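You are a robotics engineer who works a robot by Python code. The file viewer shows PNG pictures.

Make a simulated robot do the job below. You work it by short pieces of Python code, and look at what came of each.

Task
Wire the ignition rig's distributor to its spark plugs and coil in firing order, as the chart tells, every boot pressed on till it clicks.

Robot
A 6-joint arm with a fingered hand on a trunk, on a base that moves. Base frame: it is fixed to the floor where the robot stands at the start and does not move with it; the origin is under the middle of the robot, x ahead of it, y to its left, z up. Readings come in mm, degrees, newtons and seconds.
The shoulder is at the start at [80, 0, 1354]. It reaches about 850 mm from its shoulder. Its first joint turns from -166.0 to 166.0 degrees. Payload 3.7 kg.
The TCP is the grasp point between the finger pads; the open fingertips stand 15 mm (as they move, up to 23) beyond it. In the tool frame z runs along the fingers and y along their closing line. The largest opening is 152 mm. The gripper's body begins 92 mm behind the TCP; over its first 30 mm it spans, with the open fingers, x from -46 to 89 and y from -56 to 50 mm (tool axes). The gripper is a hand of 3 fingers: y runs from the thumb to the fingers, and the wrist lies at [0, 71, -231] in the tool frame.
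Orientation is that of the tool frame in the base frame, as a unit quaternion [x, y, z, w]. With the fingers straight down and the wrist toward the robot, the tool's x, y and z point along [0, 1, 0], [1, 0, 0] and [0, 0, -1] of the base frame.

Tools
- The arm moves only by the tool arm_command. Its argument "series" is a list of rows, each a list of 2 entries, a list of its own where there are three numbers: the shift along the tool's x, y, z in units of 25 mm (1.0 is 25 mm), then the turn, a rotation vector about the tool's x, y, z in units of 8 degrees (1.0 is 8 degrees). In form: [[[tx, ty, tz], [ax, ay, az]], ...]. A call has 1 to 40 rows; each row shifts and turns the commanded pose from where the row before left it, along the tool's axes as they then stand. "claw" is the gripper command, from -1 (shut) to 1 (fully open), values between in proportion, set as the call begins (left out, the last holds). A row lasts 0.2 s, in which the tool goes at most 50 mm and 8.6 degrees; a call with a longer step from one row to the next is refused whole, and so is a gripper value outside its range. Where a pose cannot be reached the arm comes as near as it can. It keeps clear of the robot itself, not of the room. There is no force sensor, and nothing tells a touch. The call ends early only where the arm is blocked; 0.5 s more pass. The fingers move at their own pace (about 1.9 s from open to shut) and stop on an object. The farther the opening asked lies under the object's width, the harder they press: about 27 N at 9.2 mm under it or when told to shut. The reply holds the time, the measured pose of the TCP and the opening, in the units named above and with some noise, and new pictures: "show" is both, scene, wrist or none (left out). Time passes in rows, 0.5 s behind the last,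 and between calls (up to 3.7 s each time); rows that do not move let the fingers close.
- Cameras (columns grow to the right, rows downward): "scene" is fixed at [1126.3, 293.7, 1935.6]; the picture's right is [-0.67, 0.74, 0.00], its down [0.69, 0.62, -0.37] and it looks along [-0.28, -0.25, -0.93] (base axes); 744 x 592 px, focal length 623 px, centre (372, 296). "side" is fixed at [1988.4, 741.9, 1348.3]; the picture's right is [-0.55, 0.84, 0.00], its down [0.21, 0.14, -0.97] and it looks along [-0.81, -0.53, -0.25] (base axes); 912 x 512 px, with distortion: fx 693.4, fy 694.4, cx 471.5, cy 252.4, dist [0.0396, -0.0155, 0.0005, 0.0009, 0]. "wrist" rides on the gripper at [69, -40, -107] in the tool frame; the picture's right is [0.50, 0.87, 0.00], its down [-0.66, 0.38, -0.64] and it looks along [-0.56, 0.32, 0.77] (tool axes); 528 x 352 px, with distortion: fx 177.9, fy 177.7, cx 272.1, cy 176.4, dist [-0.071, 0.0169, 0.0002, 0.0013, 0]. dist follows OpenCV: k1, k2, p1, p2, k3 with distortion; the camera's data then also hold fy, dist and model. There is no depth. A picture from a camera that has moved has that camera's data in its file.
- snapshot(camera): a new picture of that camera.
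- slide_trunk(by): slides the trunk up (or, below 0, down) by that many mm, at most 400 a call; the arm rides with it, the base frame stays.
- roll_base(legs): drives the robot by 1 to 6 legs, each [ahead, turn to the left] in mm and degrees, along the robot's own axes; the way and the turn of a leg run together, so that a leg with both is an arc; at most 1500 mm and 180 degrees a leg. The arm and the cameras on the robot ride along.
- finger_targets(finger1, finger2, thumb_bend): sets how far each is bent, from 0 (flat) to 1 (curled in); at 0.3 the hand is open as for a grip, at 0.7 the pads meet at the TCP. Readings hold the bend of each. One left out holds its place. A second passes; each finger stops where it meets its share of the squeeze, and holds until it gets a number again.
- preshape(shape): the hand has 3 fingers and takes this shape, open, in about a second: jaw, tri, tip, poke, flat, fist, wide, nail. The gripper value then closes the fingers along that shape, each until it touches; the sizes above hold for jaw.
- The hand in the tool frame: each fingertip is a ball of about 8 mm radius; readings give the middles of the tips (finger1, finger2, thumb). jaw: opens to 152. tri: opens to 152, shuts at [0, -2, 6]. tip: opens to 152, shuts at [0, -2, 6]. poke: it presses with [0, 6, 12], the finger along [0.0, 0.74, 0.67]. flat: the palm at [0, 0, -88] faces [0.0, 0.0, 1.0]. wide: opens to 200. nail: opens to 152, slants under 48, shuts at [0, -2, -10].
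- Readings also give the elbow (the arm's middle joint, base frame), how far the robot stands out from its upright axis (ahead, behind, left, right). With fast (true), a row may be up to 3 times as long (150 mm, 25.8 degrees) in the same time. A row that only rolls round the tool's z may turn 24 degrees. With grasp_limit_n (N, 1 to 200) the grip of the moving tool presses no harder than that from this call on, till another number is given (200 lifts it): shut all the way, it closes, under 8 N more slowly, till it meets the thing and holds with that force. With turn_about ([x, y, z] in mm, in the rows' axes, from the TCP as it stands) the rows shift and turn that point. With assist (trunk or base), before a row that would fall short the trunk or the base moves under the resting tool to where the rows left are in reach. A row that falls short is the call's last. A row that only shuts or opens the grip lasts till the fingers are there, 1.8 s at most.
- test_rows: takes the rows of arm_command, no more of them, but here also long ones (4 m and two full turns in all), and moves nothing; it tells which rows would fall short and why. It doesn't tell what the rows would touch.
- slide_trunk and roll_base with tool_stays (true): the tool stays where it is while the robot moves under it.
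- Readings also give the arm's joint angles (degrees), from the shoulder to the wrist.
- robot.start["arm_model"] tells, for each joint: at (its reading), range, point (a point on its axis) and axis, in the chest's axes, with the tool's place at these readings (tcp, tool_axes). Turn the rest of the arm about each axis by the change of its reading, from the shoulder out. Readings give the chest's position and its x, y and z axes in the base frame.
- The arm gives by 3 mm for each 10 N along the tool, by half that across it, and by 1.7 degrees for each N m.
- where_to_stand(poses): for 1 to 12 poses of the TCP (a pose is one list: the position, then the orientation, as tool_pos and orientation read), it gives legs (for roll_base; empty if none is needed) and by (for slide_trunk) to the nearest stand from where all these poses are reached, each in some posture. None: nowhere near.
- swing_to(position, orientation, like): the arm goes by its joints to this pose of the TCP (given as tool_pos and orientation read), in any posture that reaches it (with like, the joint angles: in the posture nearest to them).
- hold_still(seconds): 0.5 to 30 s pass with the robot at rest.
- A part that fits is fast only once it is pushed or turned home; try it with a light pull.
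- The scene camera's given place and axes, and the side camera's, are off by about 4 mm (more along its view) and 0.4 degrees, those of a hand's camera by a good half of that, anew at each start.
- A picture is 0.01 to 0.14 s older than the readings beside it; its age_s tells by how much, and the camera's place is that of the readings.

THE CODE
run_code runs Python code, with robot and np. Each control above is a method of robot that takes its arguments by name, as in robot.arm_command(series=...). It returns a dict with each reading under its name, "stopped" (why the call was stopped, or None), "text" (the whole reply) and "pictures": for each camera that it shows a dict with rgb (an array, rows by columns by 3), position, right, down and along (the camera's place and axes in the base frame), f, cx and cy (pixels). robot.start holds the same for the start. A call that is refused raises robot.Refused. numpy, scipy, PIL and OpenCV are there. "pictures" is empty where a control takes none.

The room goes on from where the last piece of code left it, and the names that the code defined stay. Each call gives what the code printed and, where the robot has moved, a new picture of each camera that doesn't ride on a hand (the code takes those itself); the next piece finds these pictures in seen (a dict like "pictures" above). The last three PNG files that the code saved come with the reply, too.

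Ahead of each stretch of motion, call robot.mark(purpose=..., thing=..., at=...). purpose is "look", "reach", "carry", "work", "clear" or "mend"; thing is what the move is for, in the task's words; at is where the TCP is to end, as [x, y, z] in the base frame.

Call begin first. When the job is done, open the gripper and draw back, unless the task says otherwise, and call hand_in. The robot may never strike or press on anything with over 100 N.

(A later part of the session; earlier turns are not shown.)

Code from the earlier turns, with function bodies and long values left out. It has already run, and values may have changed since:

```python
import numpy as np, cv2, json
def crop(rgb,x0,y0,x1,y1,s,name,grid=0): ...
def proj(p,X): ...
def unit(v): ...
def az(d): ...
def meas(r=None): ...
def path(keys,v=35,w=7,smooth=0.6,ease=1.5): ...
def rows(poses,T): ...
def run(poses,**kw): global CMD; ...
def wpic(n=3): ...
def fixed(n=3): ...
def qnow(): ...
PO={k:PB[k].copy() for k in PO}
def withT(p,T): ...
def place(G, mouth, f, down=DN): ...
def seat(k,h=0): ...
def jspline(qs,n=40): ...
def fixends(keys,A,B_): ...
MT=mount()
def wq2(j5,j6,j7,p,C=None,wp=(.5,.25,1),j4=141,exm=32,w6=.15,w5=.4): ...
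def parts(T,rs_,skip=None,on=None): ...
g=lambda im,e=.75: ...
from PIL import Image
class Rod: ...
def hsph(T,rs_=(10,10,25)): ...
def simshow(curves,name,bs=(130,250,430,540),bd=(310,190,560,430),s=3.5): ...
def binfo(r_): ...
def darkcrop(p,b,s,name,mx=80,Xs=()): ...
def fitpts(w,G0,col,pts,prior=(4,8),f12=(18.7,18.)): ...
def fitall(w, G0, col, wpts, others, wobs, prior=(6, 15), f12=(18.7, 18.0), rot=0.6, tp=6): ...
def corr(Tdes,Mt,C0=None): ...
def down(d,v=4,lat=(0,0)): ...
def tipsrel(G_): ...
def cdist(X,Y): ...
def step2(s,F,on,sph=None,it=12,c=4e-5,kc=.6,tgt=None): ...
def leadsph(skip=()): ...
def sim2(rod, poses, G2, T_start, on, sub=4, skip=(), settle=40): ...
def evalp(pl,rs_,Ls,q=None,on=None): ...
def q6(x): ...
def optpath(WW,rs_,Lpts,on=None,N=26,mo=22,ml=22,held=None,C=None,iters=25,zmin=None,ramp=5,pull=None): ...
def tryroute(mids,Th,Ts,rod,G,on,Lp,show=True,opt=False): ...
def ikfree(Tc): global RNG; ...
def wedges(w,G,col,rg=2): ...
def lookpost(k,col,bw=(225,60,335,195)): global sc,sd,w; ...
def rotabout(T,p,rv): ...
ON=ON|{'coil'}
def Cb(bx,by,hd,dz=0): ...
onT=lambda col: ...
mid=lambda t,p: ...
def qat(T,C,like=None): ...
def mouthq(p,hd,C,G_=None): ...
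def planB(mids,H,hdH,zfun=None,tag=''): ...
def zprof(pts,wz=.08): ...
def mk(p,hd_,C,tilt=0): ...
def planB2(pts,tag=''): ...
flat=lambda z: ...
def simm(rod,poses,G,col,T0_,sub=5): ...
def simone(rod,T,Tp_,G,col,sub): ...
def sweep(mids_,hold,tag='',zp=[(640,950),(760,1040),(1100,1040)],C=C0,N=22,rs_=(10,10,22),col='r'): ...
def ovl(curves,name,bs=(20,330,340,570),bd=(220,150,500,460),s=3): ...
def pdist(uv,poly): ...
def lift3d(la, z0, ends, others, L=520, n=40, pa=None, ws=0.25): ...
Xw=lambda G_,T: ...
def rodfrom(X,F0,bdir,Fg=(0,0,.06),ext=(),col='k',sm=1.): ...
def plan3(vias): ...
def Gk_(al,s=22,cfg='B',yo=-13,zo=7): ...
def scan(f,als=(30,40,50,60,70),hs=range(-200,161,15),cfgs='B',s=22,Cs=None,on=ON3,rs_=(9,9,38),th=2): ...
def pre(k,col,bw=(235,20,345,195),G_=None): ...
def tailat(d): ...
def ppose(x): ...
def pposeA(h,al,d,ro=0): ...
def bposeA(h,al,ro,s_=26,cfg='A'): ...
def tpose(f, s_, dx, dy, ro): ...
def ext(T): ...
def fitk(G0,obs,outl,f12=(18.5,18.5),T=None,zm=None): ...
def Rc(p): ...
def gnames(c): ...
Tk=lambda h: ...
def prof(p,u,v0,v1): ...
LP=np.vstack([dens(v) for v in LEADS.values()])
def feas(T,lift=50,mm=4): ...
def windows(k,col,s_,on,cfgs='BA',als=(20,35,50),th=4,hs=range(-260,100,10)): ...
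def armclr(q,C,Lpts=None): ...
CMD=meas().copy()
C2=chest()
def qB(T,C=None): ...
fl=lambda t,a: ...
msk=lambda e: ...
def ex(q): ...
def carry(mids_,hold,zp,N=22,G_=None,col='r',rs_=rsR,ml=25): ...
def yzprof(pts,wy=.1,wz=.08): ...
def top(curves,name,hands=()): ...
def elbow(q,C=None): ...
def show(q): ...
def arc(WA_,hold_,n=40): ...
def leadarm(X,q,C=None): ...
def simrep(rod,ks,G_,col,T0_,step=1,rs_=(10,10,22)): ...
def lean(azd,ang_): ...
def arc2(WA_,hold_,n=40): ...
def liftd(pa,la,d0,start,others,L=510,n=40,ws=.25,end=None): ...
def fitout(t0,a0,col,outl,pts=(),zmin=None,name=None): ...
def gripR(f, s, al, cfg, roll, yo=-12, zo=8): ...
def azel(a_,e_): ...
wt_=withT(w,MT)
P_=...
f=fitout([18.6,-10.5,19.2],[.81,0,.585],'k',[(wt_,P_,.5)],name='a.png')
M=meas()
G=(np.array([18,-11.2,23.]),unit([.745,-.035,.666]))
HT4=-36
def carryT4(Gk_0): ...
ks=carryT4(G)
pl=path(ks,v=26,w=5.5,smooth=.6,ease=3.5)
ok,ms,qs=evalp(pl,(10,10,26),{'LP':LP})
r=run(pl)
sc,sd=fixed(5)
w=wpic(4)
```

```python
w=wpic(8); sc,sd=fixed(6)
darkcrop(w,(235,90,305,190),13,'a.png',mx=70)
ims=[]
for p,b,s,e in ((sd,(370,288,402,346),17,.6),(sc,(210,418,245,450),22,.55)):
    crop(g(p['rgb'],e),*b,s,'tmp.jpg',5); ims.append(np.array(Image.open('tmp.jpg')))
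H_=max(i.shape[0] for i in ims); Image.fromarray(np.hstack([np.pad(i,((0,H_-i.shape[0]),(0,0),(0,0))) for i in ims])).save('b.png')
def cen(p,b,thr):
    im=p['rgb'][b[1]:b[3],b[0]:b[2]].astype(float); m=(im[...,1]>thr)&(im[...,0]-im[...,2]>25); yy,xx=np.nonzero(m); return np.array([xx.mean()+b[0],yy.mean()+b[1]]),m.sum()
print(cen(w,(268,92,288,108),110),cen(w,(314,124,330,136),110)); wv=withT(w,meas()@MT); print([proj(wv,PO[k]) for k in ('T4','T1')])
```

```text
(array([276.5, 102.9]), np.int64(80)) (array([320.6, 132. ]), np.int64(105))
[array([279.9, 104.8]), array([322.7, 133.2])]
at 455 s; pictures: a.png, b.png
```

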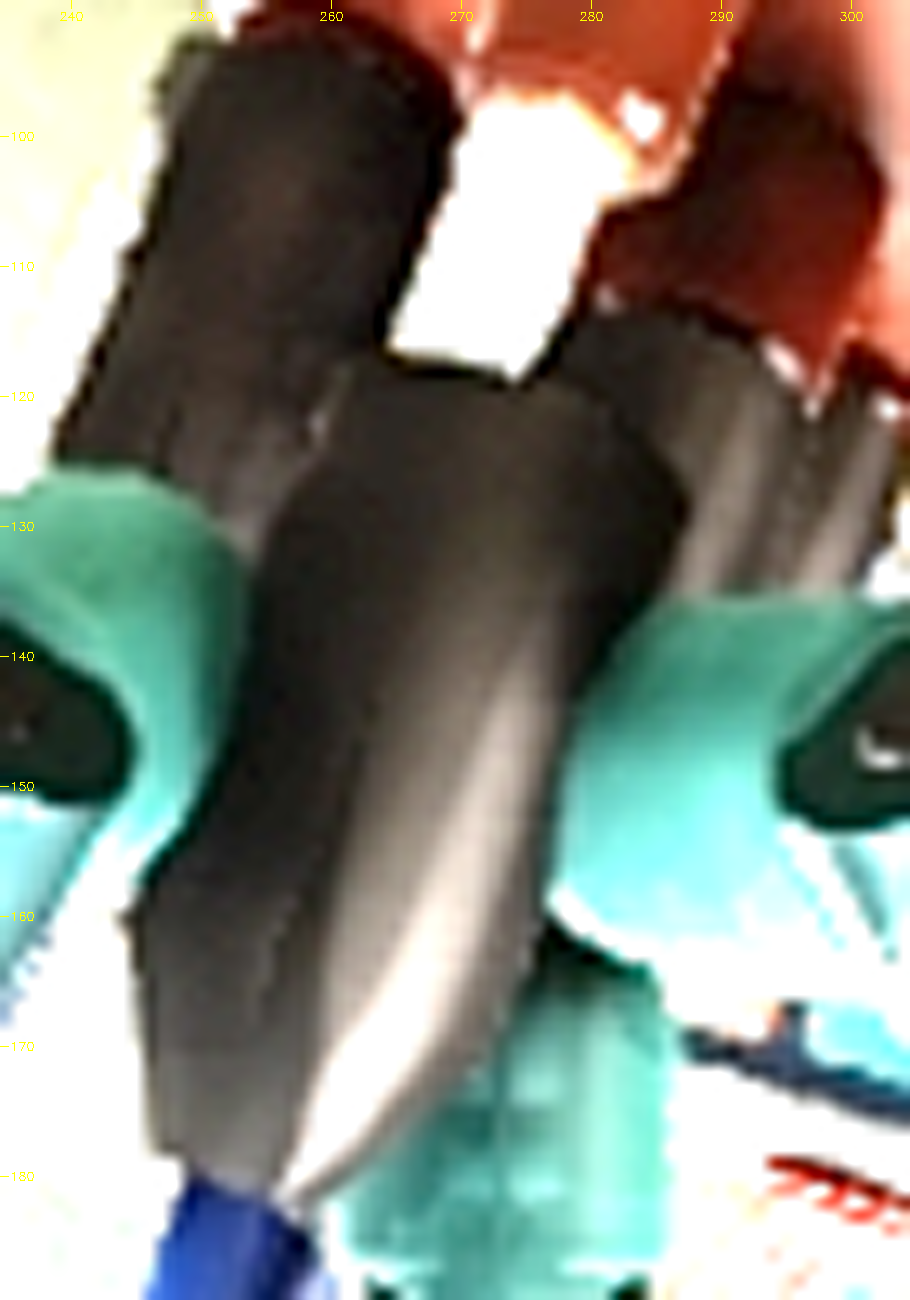

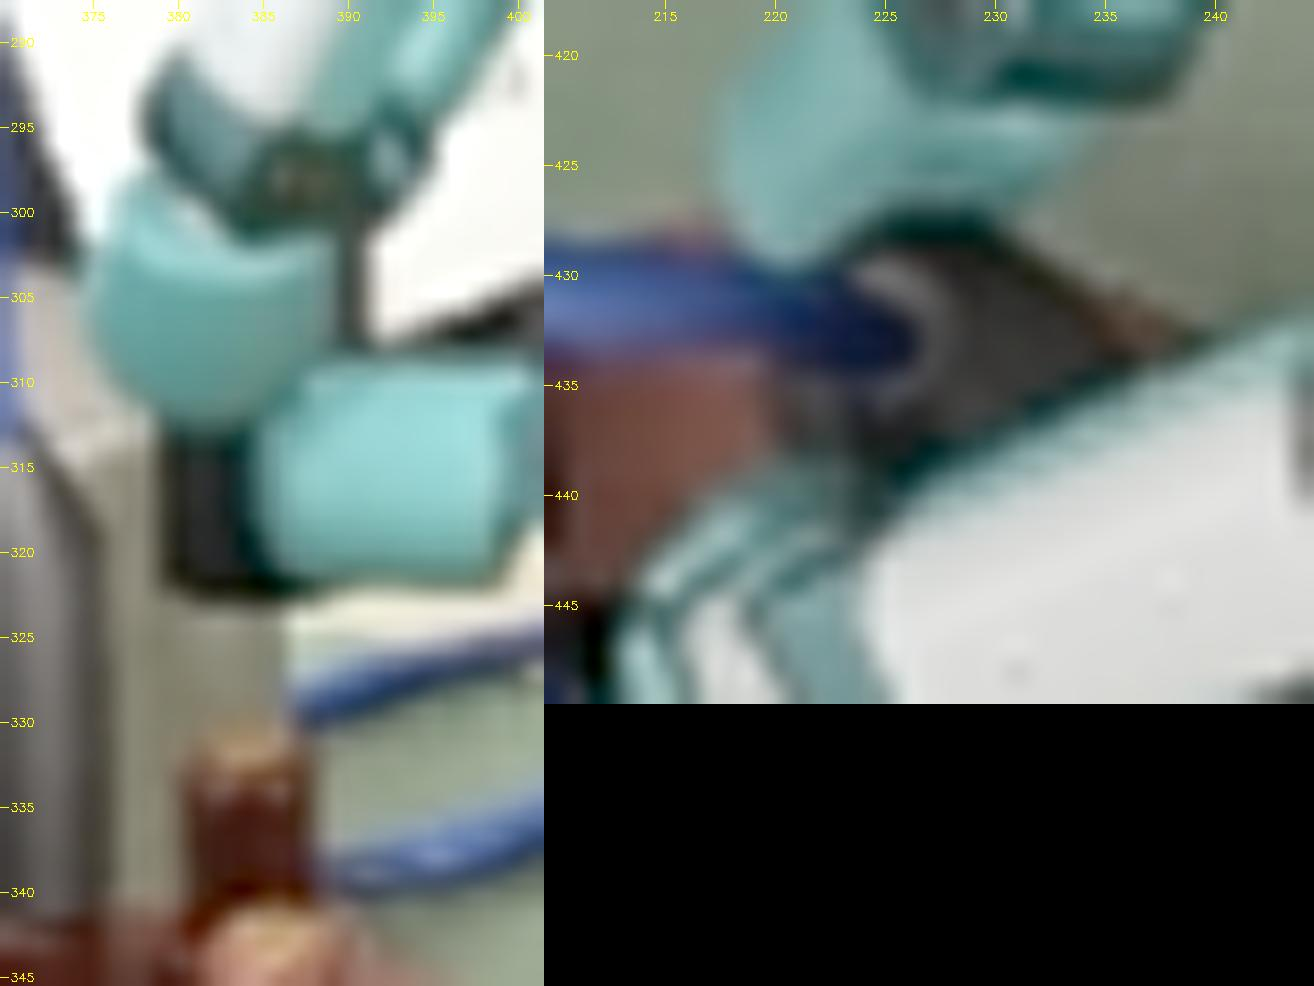

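```python
P_=[(261.5,117.5),(266,117),(273,118.3),(280,121),(285,125),(287.3,129),(285,135),(276.3,160),(273.5,168),(270,173),(263,178.5),(257.5,182.5),(246.5,178),(245,168),(244.5,160),(257.5,126)]
G1,Mt=fitall(w,G,'k',P_,[(sc,[(226,427.0),(229.5,427.5),(233,429.7),(219.7,436)],np.array((224,432.5))),(sd,[(378.6,315),(378.6,320),(382,323.2),(386,323.2),(391.7,302),(391.7,306)],None)],[(PO['T4'],np.array((277.4,100.5))),(PO['T1'],np.array((321.6,130.4)))],f12=(17.8,16.5))
tipsrel(G1); C00=CMD.copy()
for hd in (-40,-36,-32):
  for h in (20,0,-4):
    T=place(G1,seat('T4',h),hd); print(hd,h,parts(T,(10,8,25),skip='T4'))
```

```text
G [ 18.2 -11.4  23.3] [74.  -3.9 67.1] tilt 42.2 pose off [ 1.5  2.3  2.2 -0.   0.1 -0.3] px off [-0.3  0.3 -0.3  0.2] cost 10.8
world mouth [1164.5   31.   952.6] axis [  -0.2   -0.8 -100. ]
G [ 18.2 -11.4  23.3] [74.  -3.9 67.1] s [18.  31.4 22.3] h [-5.7  5.   2. ] lat [ 16.8  13.8 -14.4]
-40 20 {'f1': (14.5, 'C'), 'f2': (4.8, 'C'), 'th': (27.0, 'C'), 'palm': (71.6, 'coil'), 'wrist': (128.6, 'coil'), 'cam': (38.7, 'coil')}
-40 0 {'f1': (12.2, 'cap'), 'f2': (2.4, 'C'), 'th': (18.7, 'cap'), 'palm': (68.0, 'coil'), 'wrist': (119.3, 'coil'), 'cam': (31.7, 'coilbody')}
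-40 -4 {'f1': (8.2, 'cap'), 'f2': (2.2, 'C'), 'th': (14.7, 'cap'), 'palm': (66.2, 'coil'), 'wrist': (117.6, 'coil'), 'cam': (29.6, 'coilbody')}
-36 20 {'f1': (15.7, 'C'), 'f2': (5.7, 'C'), 'th': (26.4, 'C'), 'palm': (67.8, 'coil'), 'wrist': (120.0, 'coil'), 'cam': (29.3, 'coil')}
-36 0 {'f1': (12.3, 'cap'), 'f2': (3.9, 'C'), 'th': (18.7, 'cap'), 'palm': (64.2, 'coil'), 'wrist': (110.1, 'coil'), 'cam': (24.2, 'coilbody')}
-36 -4 {'f1': (8.3, 'cap'), 'f2': (3.8, 'C'), 'th': (14.7, 'cap'), 'palm': (62.7, 'coil'), 'wrist': (108.4, 'coil'), 'cam': (21.6, 'coilbody')}
-32 20 {'f1': (16.8, 'C'), 'f2': (6.6, 'C'), 'th': (25.8, 'C'), 'palm': (64.6, 'coil'), 'wrist': (111.4, 'coil'), 'cam': (20.2, 'coil')}
-32 0 {'f1': (12.4, 'cap'), 'f2': (5.4, 'C'), 'th': (18.7, 'cap'), 'palm': (60.9, 'coil'), 'wrist': (101.0, 'coil'), 'cam': (17.7, 'coilbody')}
-32 -4 {'f1': (8.4, 'cap'), 'f2': (5.4, 'C'), 'th': (14.7, 'cap'), 'palm': (59.7, 'coil'), 'wrist': (99.1, 'coil'), 'cam': (14.7, 'coilbody')}
at 455 s; pictures: none, as the robot has not moved
```

```python
G=G1; HT4=-34
Ta=corr(place(G,seat('T4',27),HT4),Mt,C00); Tb=corr(place(G,seat('T4',9),HT4),Mt,C00)
robot.mark(purpose='carry',thing='black boot onto the tower for plug 2',at=Tb[:3,3].round().tolist())
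pl=path([CMD,Ta,Tb],v=6.5,w=2,smooth=.4,ease=1.5); print(len(pl)); r=run(pl); print(r['fingertips'])
lookpost('T4','k')
```

```text
7
t 456.7 pos [1164.8, 35.7, 952.3] dev [ 0.6 -0.1  3.4] ang [-0.4 -0.1 -0.1] q [94.5, -4.3, 0.0, 123.6, 10.4, -62.3, -128.7] stopped None
[[9.0, 5.1, 7.3], [-7.7, 3.8, 5.9], [-0.4, -24.9, 9.8]]
at 457 s; pictures: scene, side, b.png, a.png
```

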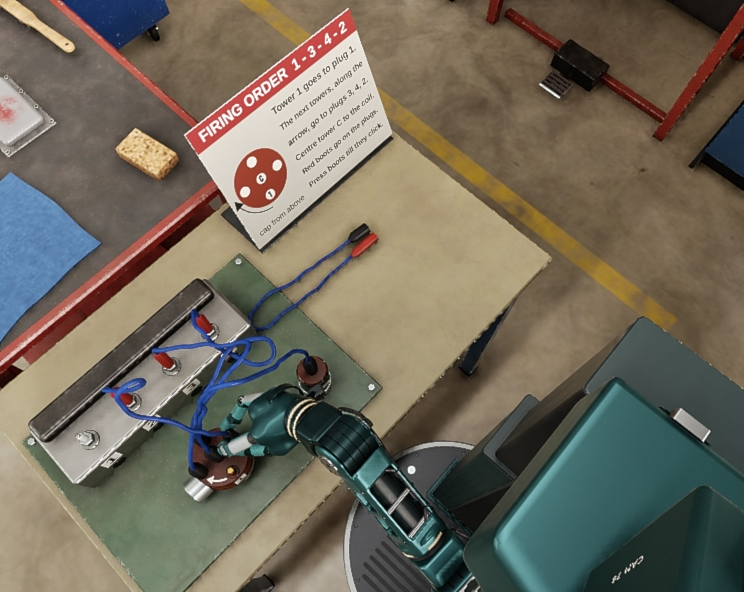

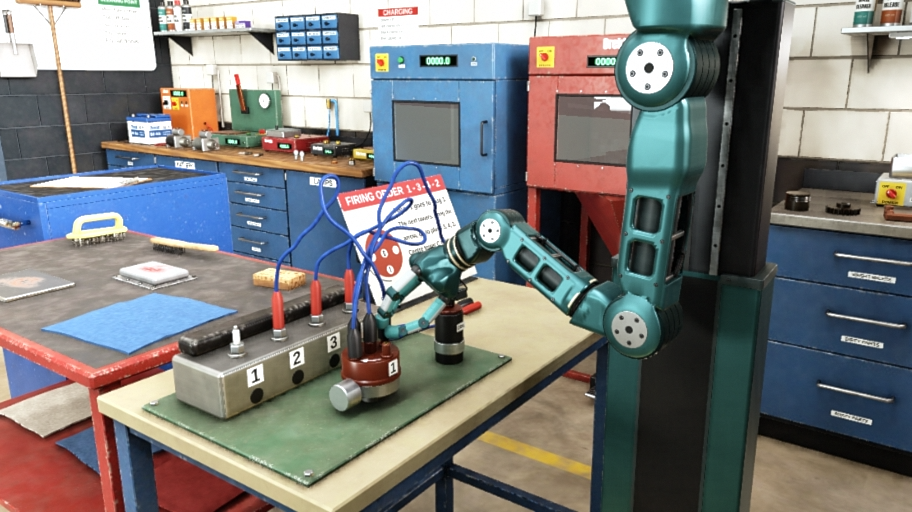

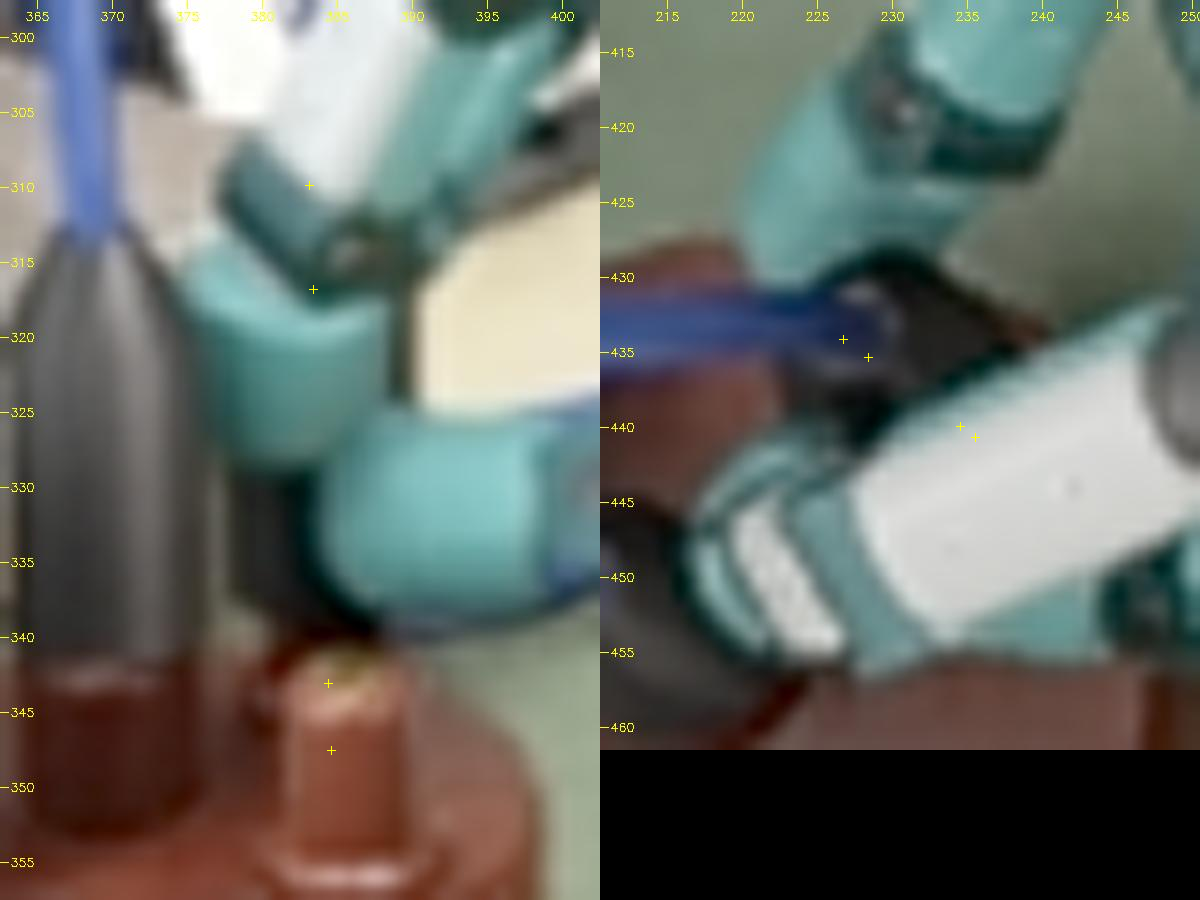

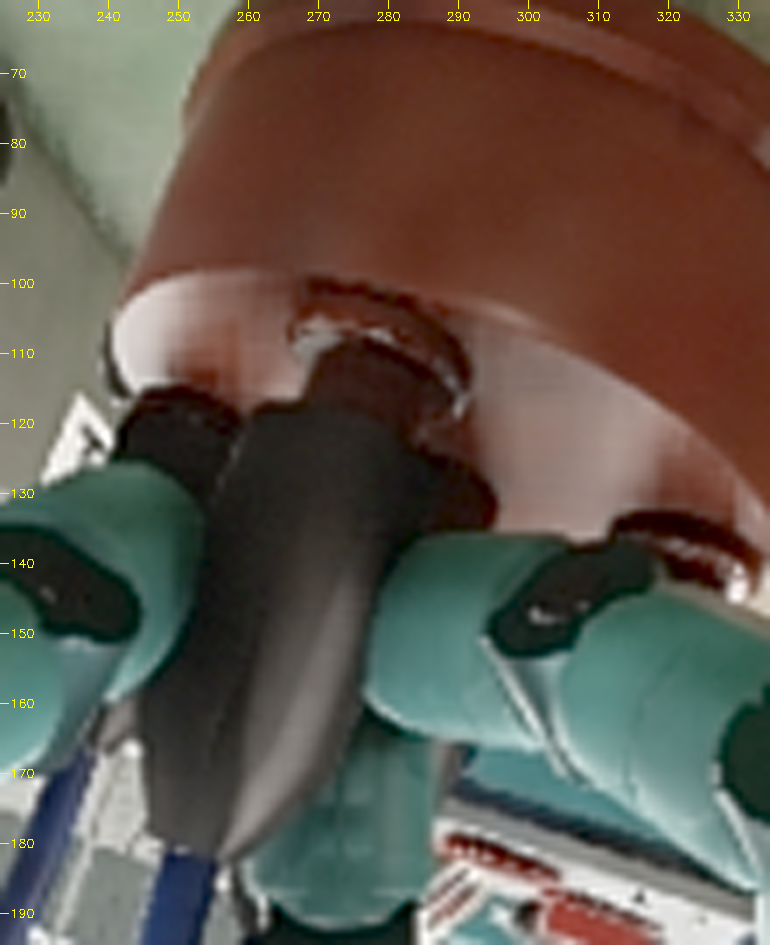

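```python
lt=az(HT4-90)[:2]
robot.mark(purpose='work',thing='press the black boot onto the tower for plug 2',at=(CMD[:3,3]+[0,0,-18]).round().tolist())
r=down(14,v=5,lat=lt*1.0); d1=meas()[2,3]-CMD[2,3]
if d1<13: r=down(4,lat=lt*.8)
lookpost('T4','k')
```

```text
t 458.0 pos [1164.2, 36.0, 942.3] dev [0.5 1.  7.4] ang [-0.9 -0.4 -0.1] q [94.7, -5.0, 0.0, 121.6, 11.1, -59.4, -129.5] stopped None
  tips [[10.7, 5.8, 8.0], [-9.4, 5.6, 7.3], [-0.2, -23.1, 10.0]]
t 458.9 pos [1165.1, 36.6, 941.1] dev [ 1.9  2.3 10.2] ang [-1.1 -0.6 -0.1] q [94.6, -5.0, 0.0, 121.1, 11.2, -58.7, -129.4] stopped None
  tips [[10.6, 6.6, 7.3], [-7.5, 5.3, 6.5], [-0.2, -23.1, 10.0]]
at 459 s; pictures: scene, side, b.png, a.png
```

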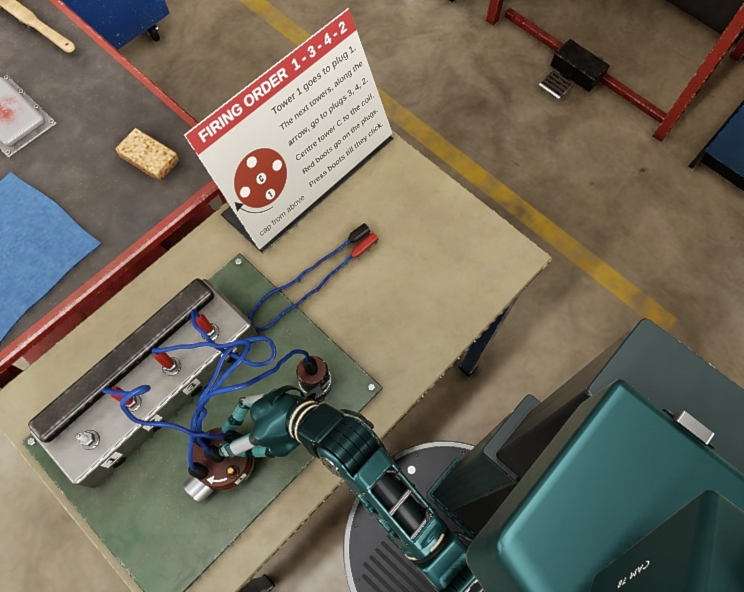

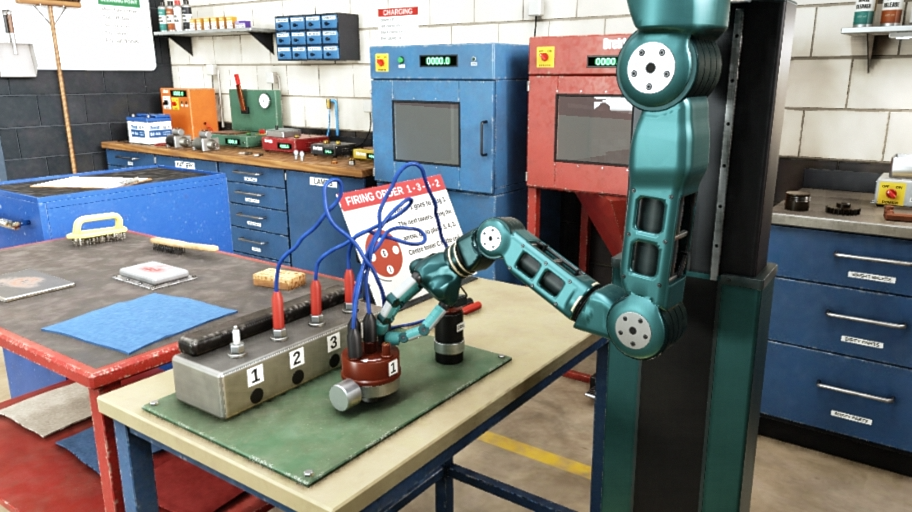

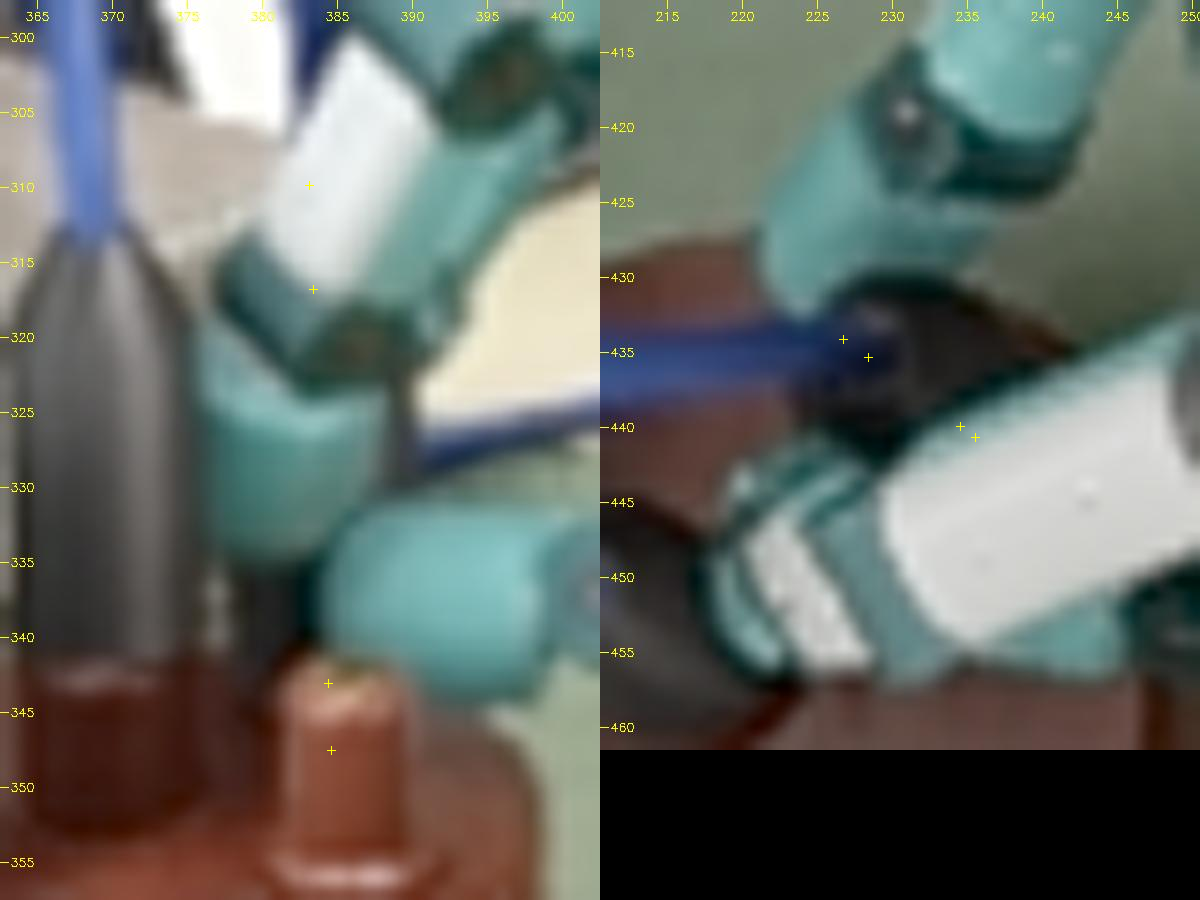

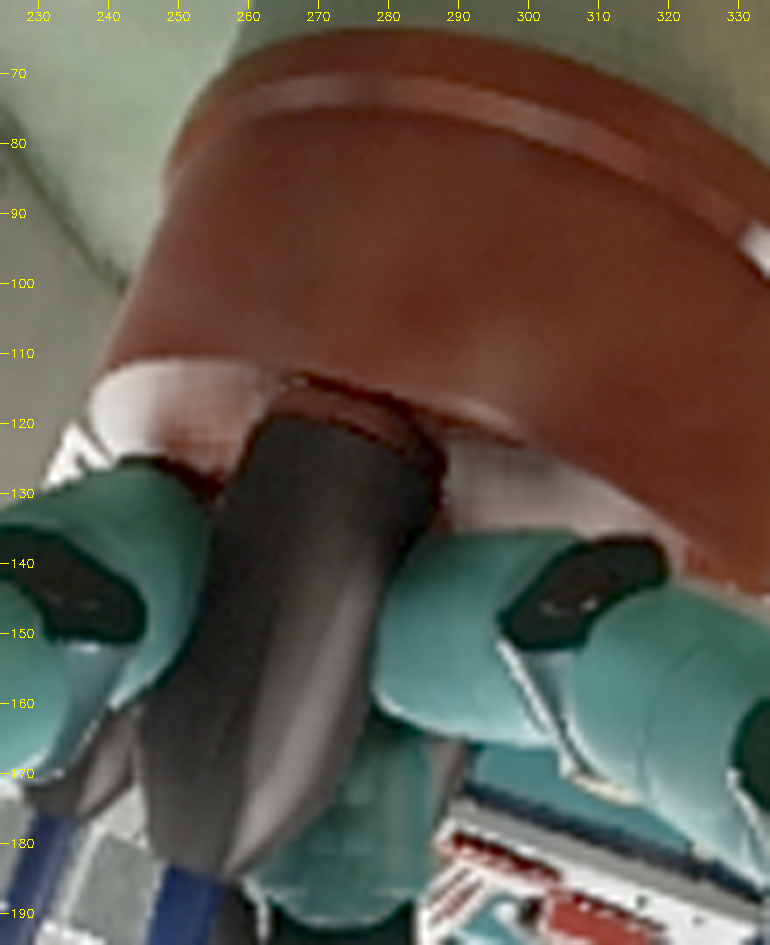

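```python
robot.mark(purpose='work',thing='light pull on the black boot of the tower for plug 2',at=(CMD[:3,3]+[0,0,13]).round().tolist())
r=down(-14,v=5,lat=-lt*1.8+np.array([.3,0]))
lookpost('T4','k')
```

```text
t 460.1 pos [1163.9, 35.9, 943.7] dev [-0.6  0.1 -1.2] ang [-0.  -0.  -0.3] q [94.4, -4.5, 0.0, 122.5, 10.3, -61.5, -128.9] stopped None
  tips [[11.5, 6.5, 8.4], [-9.2, 5.5, 7.4], [-0.2, -23.1, 10.0]]
at 460 s; pictures: scene, side, b.png, a.png
```

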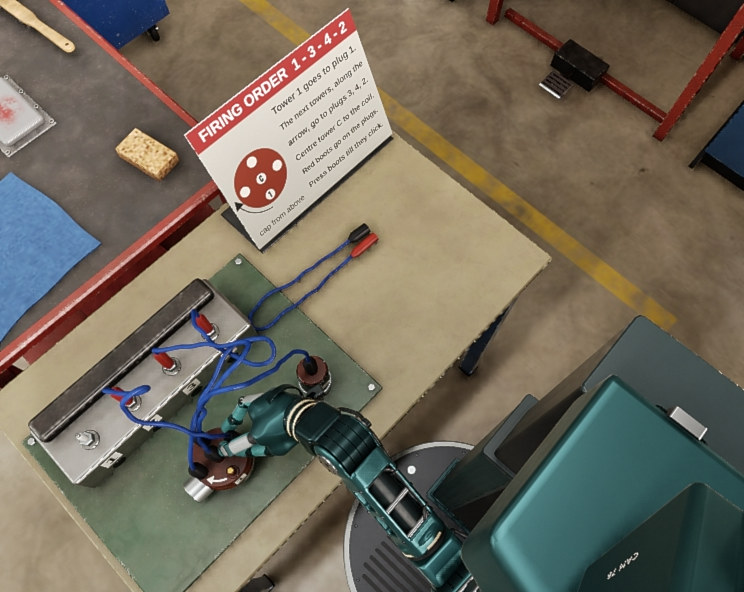

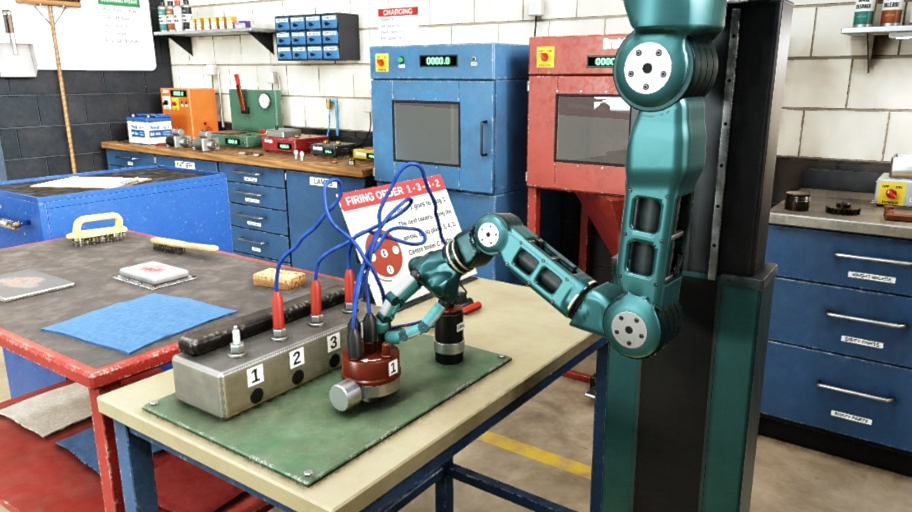

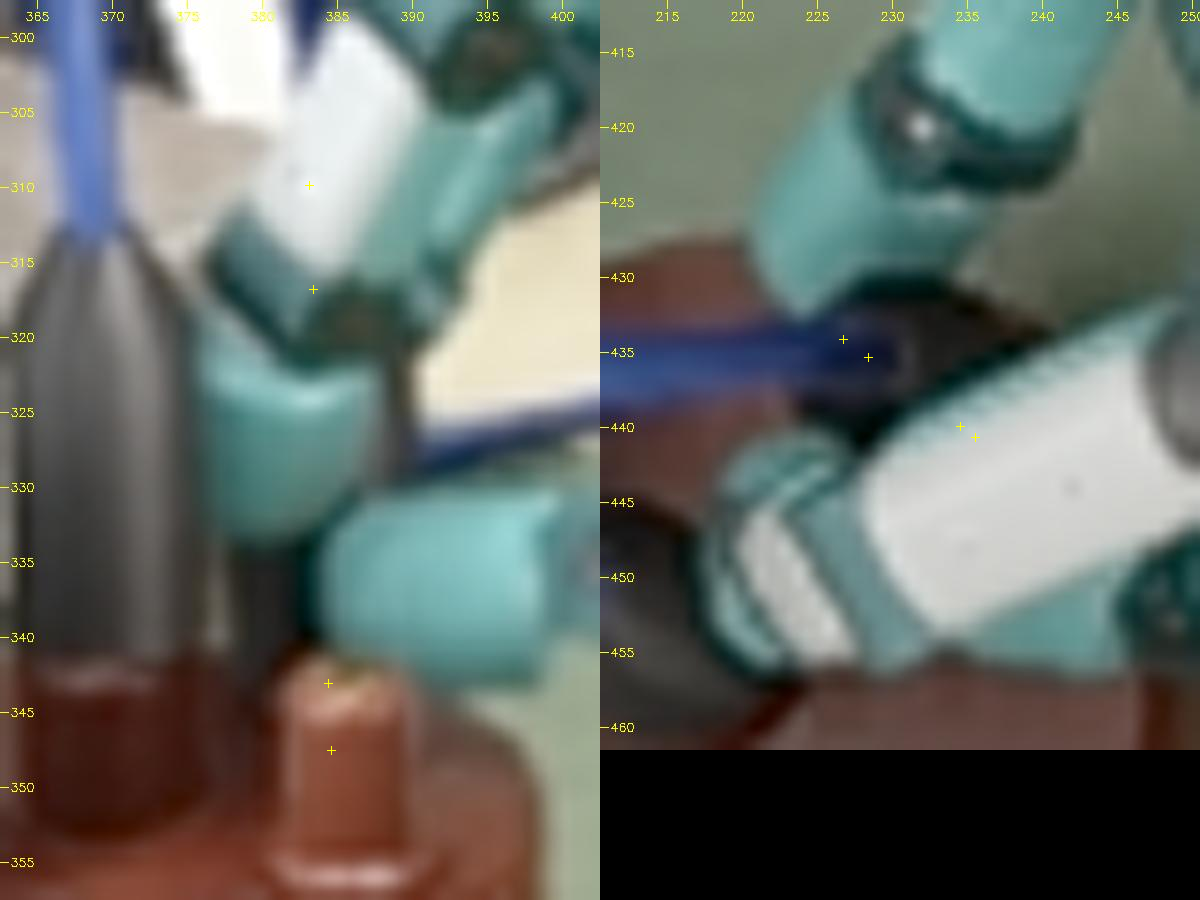

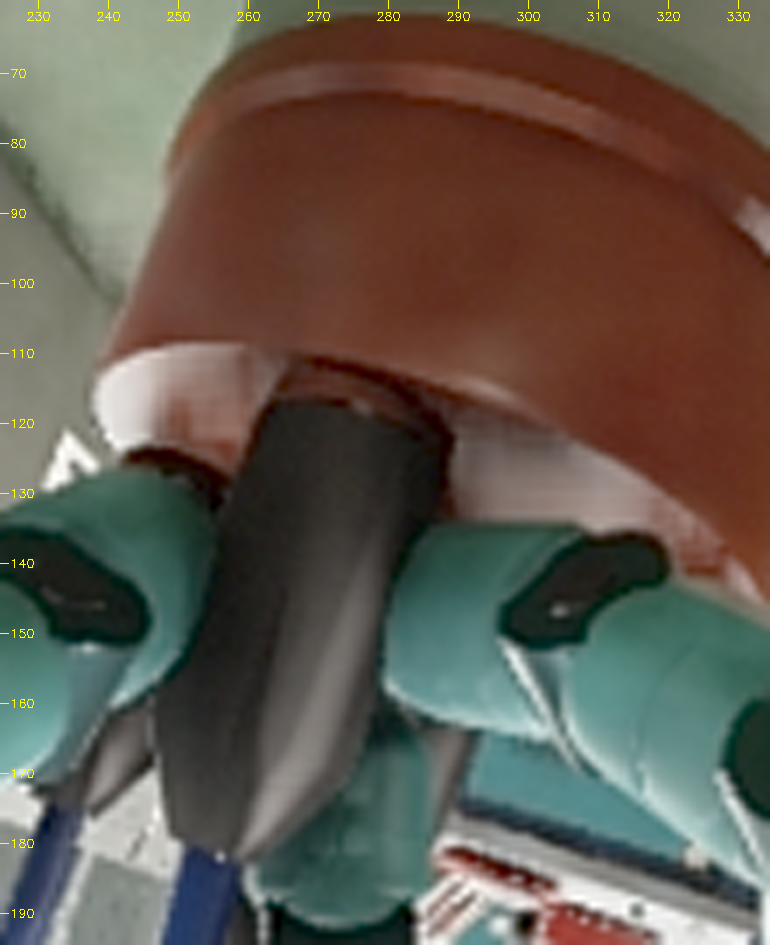

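```python
ON.add('T4'); sc,sd=fixed(8)
crop(g(sc['rgb'],.8),235,215,390,345,10,'a.png',10); crop(g(sc['rgb'],.8),90,300,330,490,7,'b.png',10); crop(g(sd['rgb'],.8),260,150,470,345,7,'c.png',10)
```

```text
at 460 s; pictures: a.png, b.png, c.png
```

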